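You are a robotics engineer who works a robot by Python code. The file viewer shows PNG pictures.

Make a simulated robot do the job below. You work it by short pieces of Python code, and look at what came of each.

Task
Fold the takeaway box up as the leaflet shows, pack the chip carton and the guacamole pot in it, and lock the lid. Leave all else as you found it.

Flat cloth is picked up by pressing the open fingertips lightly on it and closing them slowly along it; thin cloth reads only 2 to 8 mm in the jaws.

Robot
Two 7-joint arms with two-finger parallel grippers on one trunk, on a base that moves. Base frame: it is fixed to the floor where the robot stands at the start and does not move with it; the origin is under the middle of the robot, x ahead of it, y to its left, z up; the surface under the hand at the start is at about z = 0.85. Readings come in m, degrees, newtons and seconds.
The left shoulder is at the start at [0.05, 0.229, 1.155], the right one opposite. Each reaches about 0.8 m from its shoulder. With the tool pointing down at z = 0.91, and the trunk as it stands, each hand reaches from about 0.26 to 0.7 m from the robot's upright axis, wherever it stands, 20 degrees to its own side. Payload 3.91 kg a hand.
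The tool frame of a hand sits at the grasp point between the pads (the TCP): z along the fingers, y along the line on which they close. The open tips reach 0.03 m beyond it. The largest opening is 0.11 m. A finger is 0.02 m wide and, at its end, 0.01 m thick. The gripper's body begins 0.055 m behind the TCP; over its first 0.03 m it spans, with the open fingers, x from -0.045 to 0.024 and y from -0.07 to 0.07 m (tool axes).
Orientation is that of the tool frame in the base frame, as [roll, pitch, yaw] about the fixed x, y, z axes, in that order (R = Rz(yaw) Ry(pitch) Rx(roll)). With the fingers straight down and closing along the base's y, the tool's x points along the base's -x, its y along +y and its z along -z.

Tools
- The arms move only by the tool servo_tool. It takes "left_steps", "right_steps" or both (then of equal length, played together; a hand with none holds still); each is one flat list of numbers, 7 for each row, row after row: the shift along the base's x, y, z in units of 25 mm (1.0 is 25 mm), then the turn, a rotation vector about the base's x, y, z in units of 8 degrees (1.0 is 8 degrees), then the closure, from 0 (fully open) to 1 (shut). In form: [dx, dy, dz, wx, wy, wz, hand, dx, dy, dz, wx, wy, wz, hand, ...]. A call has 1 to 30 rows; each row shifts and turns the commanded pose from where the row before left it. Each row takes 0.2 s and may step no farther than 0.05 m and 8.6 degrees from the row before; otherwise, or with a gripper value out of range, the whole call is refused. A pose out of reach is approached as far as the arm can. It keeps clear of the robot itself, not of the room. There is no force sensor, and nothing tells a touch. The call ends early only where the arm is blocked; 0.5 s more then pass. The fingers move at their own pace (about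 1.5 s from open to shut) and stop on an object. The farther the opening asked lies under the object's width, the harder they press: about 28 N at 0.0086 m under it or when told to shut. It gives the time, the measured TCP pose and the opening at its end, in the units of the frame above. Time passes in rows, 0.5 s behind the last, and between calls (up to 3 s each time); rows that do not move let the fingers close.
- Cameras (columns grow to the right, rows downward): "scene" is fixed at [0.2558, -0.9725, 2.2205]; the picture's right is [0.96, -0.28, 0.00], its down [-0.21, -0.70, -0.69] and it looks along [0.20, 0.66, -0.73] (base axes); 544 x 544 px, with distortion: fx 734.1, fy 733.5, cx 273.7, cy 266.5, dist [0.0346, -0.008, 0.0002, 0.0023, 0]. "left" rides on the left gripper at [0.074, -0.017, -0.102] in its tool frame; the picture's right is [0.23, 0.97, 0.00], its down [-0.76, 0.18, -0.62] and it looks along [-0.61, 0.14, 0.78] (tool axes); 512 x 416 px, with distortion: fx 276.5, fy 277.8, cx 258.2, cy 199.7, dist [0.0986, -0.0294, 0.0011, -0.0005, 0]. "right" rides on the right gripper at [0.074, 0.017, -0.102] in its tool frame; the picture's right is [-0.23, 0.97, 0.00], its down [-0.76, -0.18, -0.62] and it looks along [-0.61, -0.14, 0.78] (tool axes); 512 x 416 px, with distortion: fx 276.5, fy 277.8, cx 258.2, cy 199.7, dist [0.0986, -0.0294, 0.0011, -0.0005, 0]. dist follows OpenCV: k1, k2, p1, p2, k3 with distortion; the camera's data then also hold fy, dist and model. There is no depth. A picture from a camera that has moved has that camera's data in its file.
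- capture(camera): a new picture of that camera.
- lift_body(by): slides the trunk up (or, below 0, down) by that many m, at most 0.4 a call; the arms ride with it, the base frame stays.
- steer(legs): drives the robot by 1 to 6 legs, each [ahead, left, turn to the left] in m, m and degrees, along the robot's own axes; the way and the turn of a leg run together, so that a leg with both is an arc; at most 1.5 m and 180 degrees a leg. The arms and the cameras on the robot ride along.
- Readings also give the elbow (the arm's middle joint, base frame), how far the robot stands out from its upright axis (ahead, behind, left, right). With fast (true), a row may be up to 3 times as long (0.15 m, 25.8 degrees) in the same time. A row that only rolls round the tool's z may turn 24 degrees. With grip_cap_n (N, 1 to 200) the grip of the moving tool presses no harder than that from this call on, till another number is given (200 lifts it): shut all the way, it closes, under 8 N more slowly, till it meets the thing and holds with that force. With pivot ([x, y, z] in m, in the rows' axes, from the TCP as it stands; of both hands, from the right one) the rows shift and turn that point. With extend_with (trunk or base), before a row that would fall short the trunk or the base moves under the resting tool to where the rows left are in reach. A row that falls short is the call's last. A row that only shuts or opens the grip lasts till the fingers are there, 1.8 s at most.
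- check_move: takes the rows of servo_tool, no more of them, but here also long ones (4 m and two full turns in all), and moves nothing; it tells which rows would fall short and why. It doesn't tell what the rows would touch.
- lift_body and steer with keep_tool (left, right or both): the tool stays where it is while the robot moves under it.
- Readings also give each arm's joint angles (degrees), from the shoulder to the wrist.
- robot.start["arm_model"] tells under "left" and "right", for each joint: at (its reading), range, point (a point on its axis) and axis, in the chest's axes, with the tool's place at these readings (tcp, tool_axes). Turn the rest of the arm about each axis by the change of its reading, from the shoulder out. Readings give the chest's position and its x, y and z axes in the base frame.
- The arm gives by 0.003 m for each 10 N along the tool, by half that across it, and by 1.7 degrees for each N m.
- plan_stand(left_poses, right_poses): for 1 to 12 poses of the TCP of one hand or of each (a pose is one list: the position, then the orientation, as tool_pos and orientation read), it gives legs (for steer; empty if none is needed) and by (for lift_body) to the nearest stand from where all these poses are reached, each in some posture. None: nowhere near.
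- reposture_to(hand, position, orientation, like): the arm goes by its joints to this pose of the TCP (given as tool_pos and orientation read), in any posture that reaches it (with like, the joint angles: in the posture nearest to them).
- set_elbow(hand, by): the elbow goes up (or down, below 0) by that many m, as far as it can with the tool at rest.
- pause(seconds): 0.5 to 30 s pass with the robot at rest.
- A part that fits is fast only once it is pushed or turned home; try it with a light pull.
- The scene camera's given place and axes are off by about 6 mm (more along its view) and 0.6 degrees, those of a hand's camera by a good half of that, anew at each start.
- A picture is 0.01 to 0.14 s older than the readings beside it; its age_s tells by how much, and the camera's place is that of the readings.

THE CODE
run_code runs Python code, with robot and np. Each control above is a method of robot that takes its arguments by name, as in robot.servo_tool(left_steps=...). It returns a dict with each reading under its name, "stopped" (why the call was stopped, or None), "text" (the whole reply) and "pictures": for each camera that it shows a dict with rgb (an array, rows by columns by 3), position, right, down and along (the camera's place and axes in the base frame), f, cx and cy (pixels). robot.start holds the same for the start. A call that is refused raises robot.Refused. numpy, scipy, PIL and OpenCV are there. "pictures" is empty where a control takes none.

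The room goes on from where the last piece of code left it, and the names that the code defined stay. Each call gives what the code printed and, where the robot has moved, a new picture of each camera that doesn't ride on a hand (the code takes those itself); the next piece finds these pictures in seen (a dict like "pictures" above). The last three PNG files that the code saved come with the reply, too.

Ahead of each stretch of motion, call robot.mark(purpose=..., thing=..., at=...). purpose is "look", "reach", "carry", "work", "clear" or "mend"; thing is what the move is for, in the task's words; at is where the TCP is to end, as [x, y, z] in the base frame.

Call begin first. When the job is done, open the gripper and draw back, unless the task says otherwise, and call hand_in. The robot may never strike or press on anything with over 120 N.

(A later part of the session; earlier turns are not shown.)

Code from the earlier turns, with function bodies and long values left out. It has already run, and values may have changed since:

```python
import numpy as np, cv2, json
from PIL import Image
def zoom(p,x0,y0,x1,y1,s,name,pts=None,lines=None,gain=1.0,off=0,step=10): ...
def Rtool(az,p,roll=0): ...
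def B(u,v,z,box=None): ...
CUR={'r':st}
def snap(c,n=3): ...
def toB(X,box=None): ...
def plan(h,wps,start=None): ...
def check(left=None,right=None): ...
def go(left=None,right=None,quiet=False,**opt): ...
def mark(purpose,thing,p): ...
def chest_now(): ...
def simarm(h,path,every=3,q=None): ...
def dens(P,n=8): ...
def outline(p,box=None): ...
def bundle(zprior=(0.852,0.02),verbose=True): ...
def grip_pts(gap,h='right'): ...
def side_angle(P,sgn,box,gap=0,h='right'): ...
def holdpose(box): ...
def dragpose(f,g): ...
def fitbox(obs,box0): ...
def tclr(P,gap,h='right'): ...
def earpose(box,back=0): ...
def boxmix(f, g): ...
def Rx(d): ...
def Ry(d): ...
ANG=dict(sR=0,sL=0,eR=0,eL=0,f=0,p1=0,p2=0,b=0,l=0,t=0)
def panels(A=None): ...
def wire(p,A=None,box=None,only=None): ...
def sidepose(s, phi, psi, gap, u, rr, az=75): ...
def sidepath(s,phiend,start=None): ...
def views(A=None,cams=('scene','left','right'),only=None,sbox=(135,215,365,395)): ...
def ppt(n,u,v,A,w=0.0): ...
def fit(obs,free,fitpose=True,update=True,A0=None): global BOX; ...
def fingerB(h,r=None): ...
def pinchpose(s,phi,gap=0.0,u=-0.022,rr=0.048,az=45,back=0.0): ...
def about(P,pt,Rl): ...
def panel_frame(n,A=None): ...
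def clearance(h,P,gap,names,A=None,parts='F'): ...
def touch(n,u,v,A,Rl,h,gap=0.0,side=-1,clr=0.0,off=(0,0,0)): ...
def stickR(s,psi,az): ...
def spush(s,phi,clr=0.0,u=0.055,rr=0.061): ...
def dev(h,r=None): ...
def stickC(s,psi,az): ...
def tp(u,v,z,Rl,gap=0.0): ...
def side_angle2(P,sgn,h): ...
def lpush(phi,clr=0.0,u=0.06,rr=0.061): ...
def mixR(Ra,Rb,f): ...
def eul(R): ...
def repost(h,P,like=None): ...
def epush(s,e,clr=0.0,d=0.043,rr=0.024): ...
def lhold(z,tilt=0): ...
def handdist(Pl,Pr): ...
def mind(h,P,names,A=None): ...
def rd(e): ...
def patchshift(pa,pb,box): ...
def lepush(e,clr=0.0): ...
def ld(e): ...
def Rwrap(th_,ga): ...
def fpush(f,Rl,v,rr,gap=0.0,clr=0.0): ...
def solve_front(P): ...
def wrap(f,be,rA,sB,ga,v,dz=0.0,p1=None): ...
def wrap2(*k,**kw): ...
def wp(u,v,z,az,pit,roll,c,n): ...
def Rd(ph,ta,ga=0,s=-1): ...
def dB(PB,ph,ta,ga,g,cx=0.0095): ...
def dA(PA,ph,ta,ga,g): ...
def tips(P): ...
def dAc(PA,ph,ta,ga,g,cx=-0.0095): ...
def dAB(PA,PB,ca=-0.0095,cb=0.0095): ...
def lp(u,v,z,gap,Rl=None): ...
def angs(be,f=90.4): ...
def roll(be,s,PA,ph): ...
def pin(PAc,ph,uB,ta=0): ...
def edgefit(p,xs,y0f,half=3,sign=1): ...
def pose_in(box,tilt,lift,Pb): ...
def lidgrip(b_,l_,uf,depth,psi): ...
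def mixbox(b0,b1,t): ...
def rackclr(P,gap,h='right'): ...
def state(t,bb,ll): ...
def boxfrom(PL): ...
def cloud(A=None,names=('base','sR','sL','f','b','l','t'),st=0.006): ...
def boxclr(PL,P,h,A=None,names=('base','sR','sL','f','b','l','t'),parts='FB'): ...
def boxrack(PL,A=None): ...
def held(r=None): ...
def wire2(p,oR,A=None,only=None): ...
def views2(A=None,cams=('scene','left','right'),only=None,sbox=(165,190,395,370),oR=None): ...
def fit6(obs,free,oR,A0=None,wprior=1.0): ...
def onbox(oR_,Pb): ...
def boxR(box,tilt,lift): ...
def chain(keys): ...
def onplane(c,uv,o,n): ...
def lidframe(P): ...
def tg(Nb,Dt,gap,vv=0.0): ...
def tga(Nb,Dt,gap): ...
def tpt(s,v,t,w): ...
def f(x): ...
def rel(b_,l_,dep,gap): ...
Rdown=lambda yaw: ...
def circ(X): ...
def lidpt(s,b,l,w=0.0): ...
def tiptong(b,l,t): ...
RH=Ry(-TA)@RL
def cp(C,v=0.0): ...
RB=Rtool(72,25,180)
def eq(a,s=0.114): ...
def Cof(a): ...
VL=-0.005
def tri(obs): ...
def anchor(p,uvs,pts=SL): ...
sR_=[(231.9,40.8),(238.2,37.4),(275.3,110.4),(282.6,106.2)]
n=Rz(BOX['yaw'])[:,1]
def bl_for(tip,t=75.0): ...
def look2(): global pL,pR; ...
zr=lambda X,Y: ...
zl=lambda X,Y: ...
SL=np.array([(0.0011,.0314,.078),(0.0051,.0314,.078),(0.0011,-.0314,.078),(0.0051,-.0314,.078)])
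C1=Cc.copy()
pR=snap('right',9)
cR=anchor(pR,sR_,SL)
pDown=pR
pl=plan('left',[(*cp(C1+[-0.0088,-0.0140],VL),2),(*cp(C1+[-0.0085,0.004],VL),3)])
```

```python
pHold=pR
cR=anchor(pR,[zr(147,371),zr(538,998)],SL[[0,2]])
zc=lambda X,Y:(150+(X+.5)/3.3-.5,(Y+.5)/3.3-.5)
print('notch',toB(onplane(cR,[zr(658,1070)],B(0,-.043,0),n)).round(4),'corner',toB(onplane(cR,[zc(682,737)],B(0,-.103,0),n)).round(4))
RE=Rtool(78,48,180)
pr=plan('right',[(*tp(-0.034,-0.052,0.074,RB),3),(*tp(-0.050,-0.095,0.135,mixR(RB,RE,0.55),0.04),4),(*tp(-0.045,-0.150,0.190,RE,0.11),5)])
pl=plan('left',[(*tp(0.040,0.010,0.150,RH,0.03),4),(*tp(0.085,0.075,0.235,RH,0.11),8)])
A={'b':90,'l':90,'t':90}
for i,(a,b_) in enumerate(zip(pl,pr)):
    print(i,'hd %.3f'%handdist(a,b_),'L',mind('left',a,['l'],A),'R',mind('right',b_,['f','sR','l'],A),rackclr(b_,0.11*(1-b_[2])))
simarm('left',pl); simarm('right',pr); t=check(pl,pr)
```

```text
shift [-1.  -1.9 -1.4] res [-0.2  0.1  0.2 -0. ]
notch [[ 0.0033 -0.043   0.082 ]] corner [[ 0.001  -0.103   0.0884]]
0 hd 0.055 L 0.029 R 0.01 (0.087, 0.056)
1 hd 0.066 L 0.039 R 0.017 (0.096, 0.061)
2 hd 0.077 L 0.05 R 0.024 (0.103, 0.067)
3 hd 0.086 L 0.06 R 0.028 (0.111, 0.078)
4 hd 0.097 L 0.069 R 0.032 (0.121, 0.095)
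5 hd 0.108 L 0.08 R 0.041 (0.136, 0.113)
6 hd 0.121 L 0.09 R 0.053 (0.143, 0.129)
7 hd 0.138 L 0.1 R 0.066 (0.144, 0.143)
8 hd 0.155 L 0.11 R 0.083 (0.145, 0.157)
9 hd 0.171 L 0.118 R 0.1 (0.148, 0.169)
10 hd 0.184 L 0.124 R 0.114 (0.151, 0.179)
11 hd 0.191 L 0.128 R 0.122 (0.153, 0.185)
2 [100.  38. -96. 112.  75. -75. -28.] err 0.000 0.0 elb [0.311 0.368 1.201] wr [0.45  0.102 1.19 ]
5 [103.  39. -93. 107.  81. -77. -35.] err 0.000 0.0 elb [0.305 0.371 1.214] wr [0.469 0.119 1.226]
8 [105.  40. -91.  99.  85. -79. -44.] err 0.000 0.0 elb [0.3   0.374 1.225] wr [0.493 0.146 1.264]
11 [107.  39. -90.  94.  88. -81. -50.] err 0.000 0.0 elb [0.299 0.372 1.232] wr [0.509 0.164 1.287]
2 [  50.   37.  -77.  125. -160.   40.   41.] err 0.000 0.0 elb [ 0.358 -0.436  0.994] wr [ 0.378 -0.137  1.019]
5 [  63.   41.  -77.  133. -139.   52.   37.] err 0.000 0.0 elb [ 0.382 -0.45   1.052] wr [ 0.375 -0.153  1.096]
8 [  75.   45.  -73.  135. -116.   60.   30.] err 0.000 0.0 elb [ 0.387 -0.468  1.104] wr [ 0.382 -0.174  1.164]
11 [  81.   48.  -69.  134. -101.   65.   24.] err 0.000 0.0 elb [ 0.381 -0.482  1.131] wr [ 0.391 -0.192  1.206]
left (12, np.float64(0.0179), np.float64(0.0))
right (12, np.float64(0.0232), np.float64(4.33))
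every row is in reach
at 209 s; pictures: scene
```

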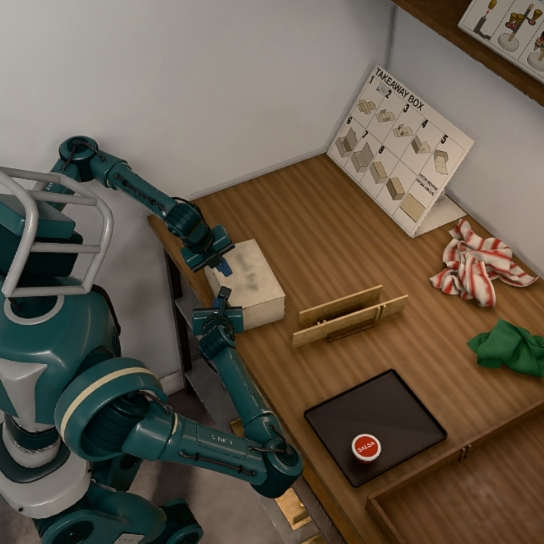

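```python
CUR['r']=robot.pause(seconds=4)
p2=snap('right',5)
def shift(a,b_,box):
    x0,y0,x1,y1=box; g=lambda p:np.asarray(p['rgb'],float)[y0:y1,x0:x1].mean(2).astype(np.float32)
    W=np.eye(2,3,dtype=np.float32); cc,W=cv2.findTransformECC(g(a),g(b_),W,cv2.MOTION_TRANSLATION); return round(cc,3),W[:,2].round(2)
for nm,bx in[('notch',(278,110,298,132)),('side edge',(400,165,480,210)),('slot end',(262,98,282,116))]:
    print(nm,'pressed->free',shift(pDown,pHold,bx),'free->later',shift(pHold,p2,bx))
zoom(p2,200,0,420,250,4.5,'c.png',gain=1.0,step=20)
```

```text
notch pressed->free (0.986, array([-0.4 , -0.94], dtype=float32)) free->later (0.952, array([-0.02,  0.06], dtype=float32))
side edge pressed->free (0.996, array([-0.53, -0.03], dtype=float32)) free->later (0.993, array([-0.04, -0.11], dtype=float32))
slot end pressed->free (0.863, array([-0.67, -0.15], dtype=float32)) free->later (0.979, array([ 0.07, -0.14], dtype=float32))
at 213 s; pictures: scene, c.png
```

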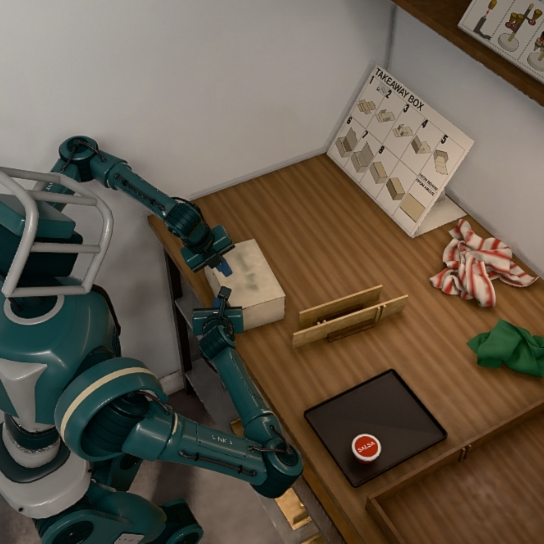

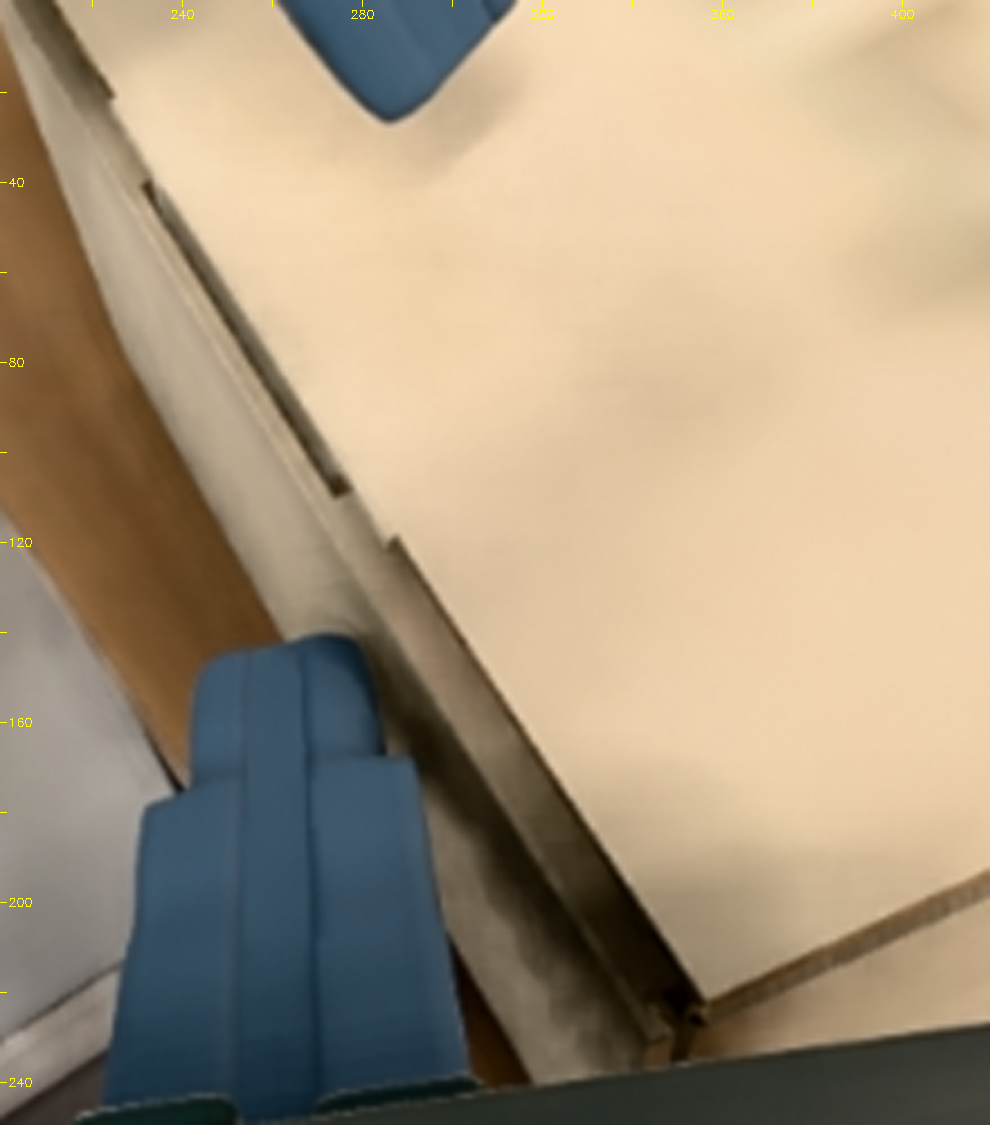

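```python
mark('clear','takeaway box',pl[-1][0])
r=go(pl,pr)
ANG.update({'b':90,'l':90,'t':90})
pS=snap('scene',7); pL=snap('left',3); pR=snap('right',3)
zoom(pS,130,130,520,510,3,'a.png',gain=1.3,step=20)
zoom(pL,0,0,512,330,2.2,'b.png',step=20); zoom(pR,0,0,512,330,2.2,'c.png',step=20)
```

```text
left [0.5402 0.2831 1.1149] dev mm [1.5 0.9 0.2] deg [-0.   0.1  0.1] gap 0.11 q [107.6, 38.9, -90.2, 92.6, 88.4, -80.9, -50.2] elbowT [0.299 0.37  1.229]
right [0.439  0.028  1.0633] dev mm [-0.2  0.2 -1.5] deg [ 0.1 -0.   0.1] gap 0.1097 q [82.4, 48.4, -69.8, 133.5, -99.8, 64.9, 23.8] elbowT [ 0.382 -0.482  1.132]
t 215.6 chest [0.073, -0.0552, 1.1524] [0.0729, -0.058, 20.0]
at 216 s; pictures: scene, a.png, b.png, c.png
```

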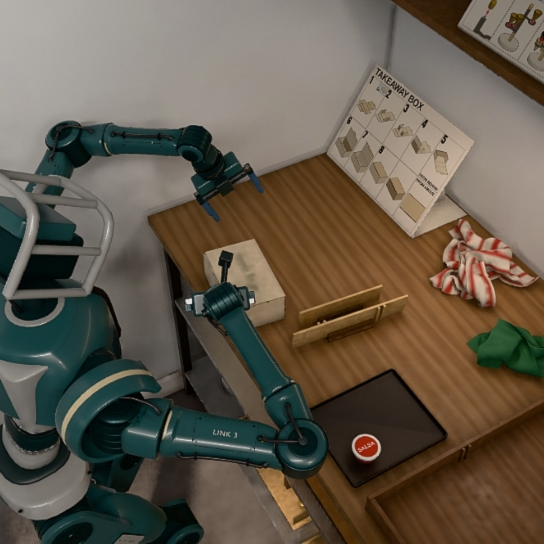

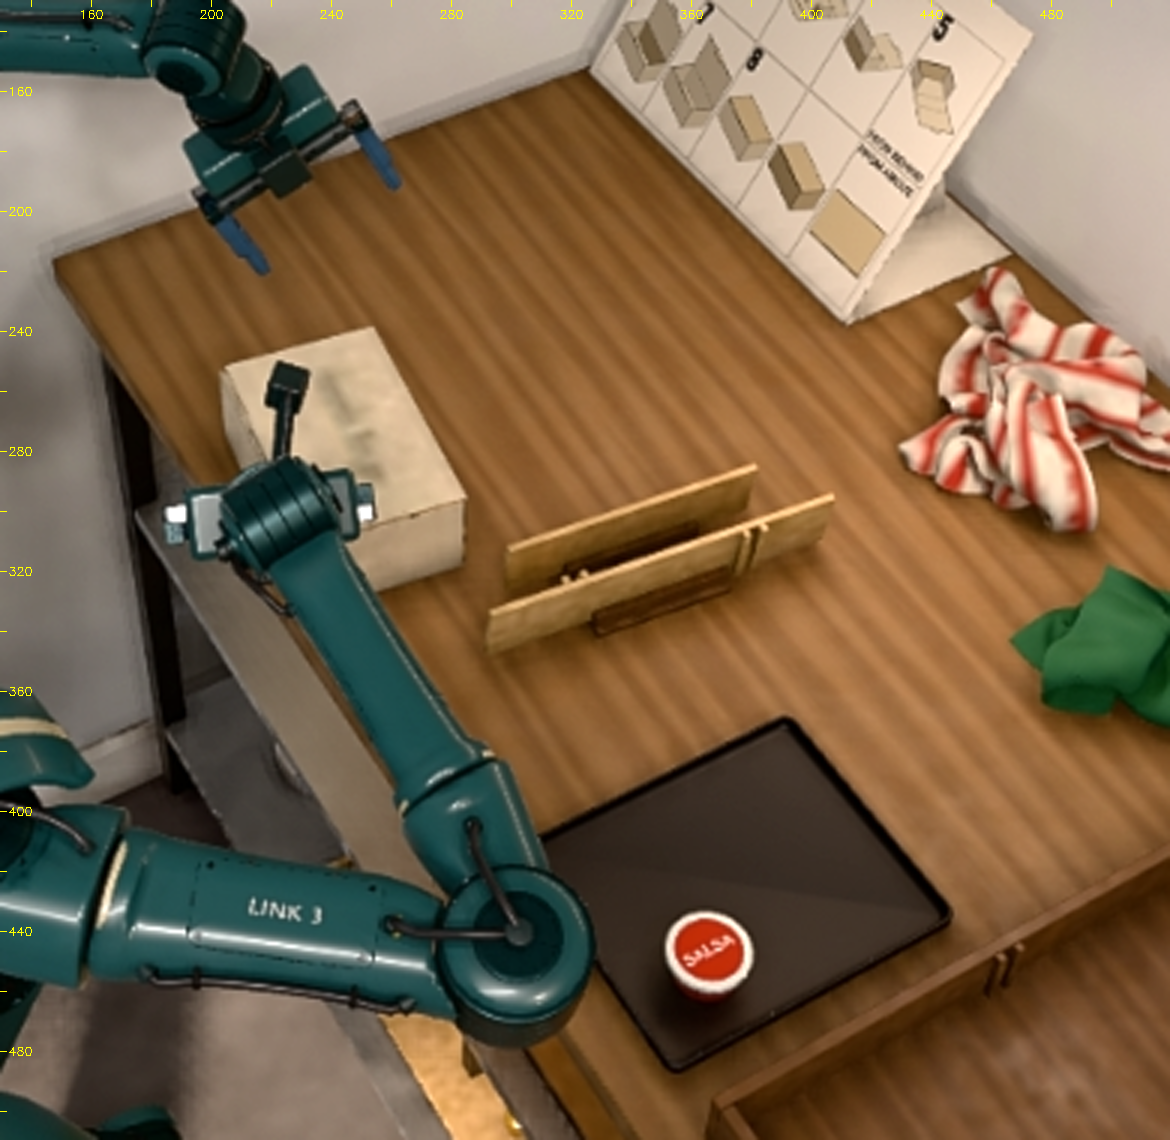

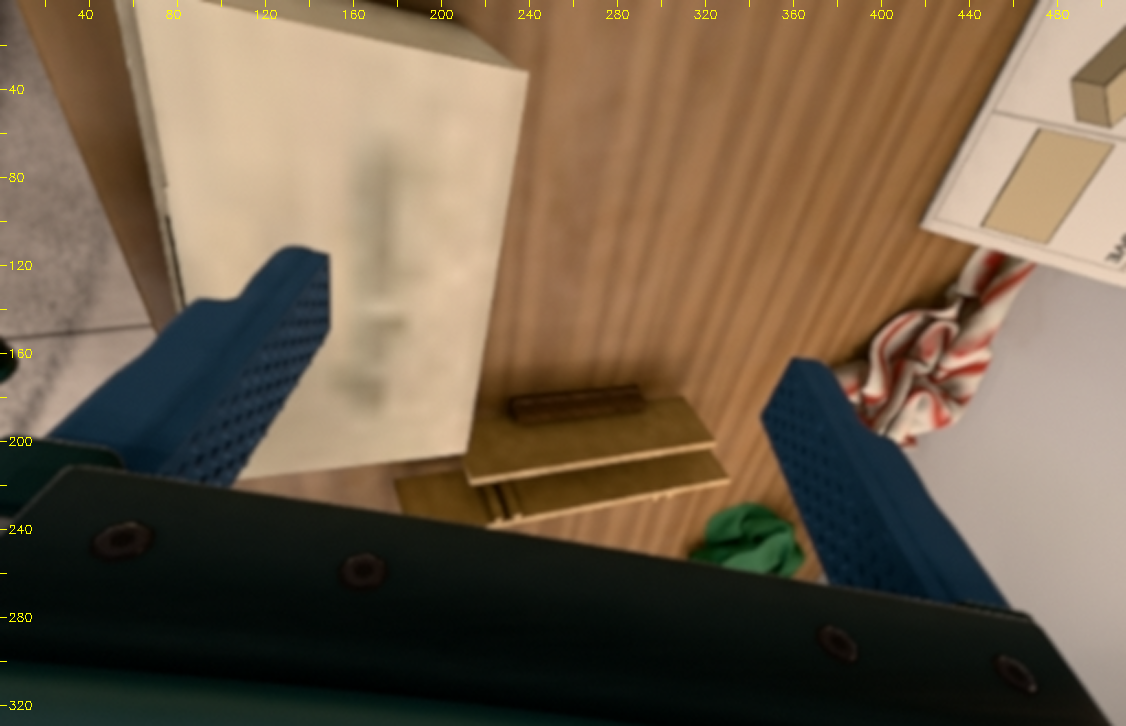

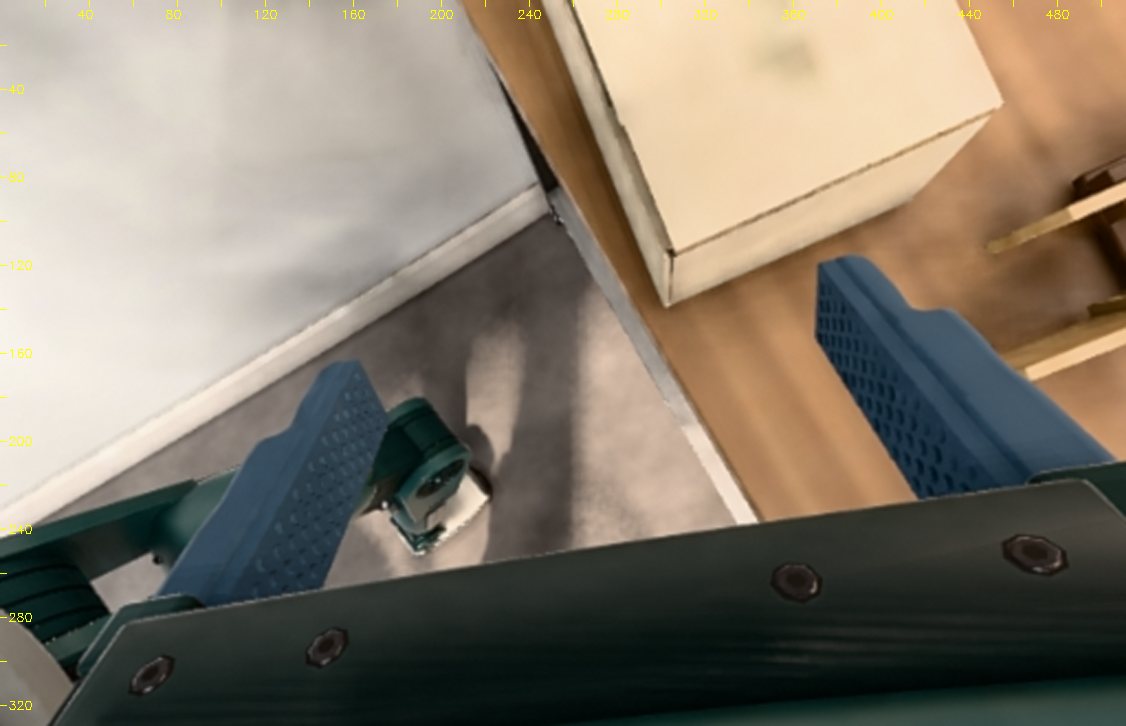

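```python
s0=robot.start['pictures']['scene']['rgb'].astype(float); s1=np.asarray(pS['rgb'],float)
im=np.concatenate([s0,s1],1); Image.fromarray(np.clip(im*1.3,0,255).astype(np.uint8)).resize((1632,816)).save('a.png')
bl=np.stack([s0.mean(2),s1.mean(2),s1.mean(2)],2); Image.fromarray(np.clip(bl*1.6,0,255).astype(np.uint8)).resize((1088,1088)).save('b.png')
```

```text
at 216 s; pictures: a.png, b.png
```

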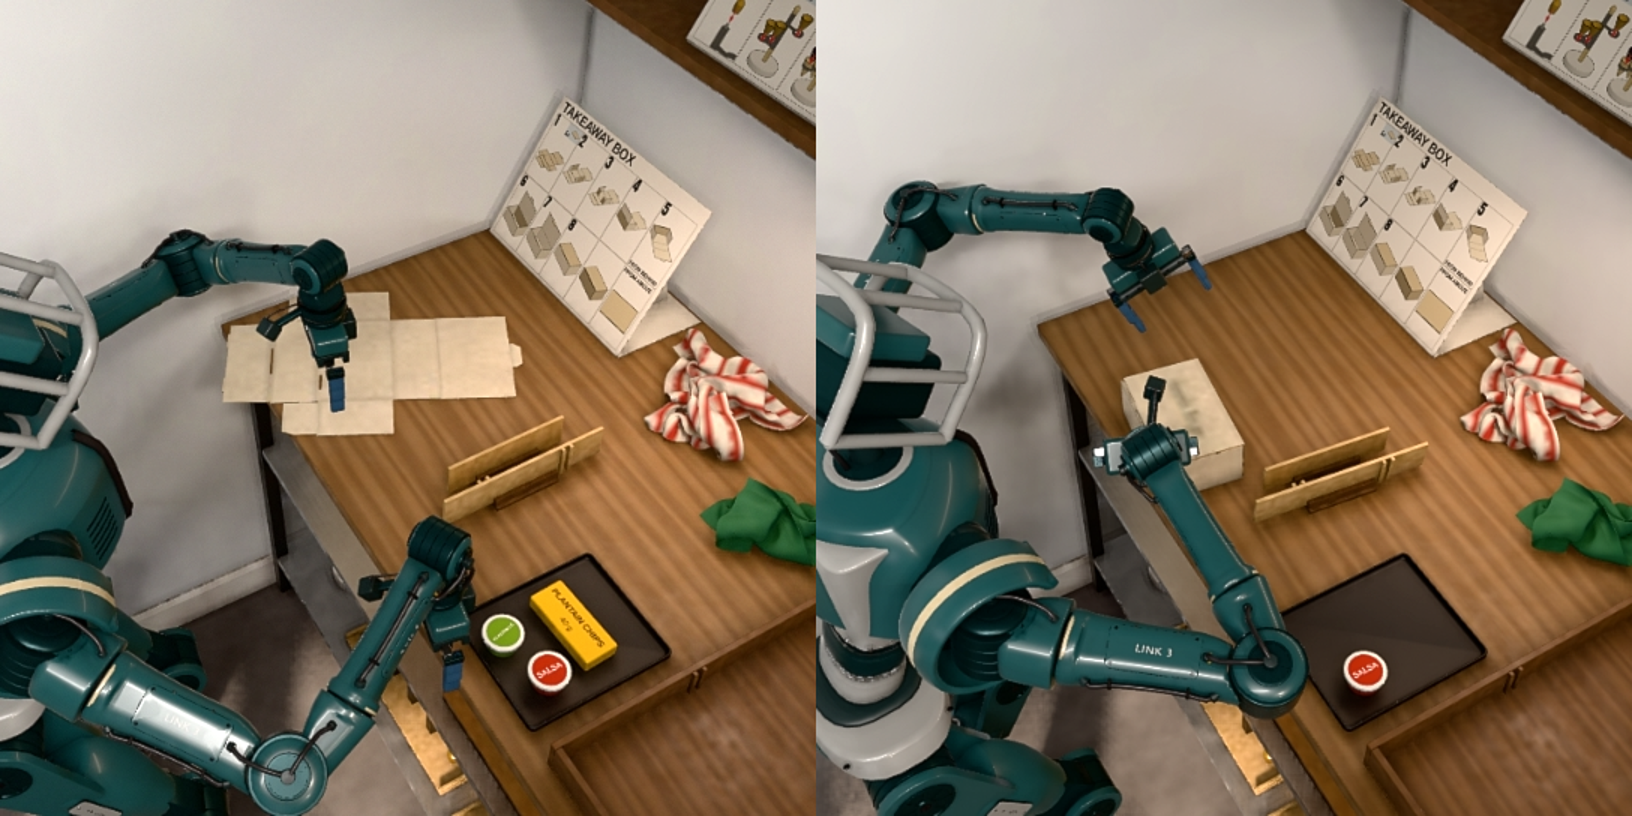

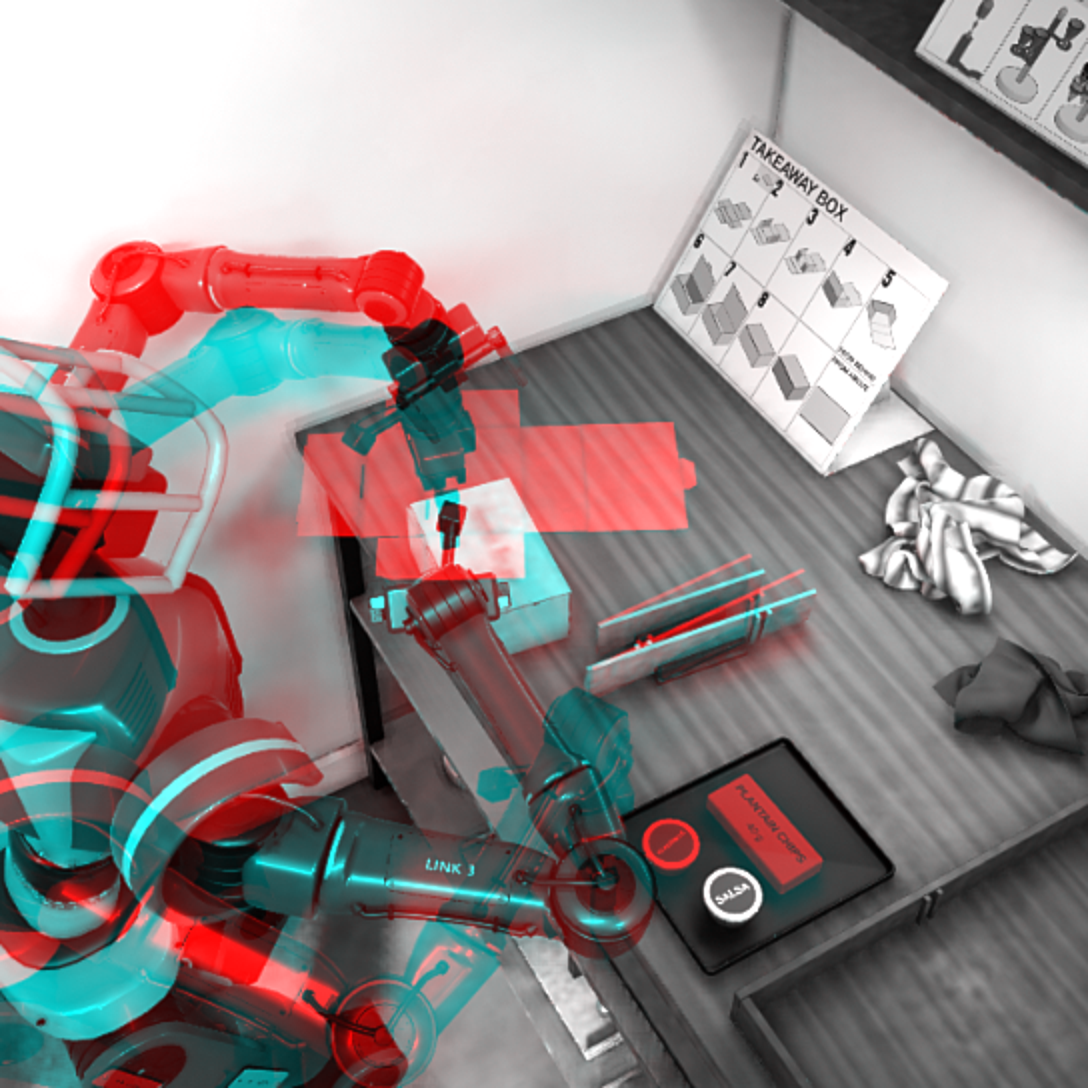

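Request:
hand_in()

```text
Handed in.
```

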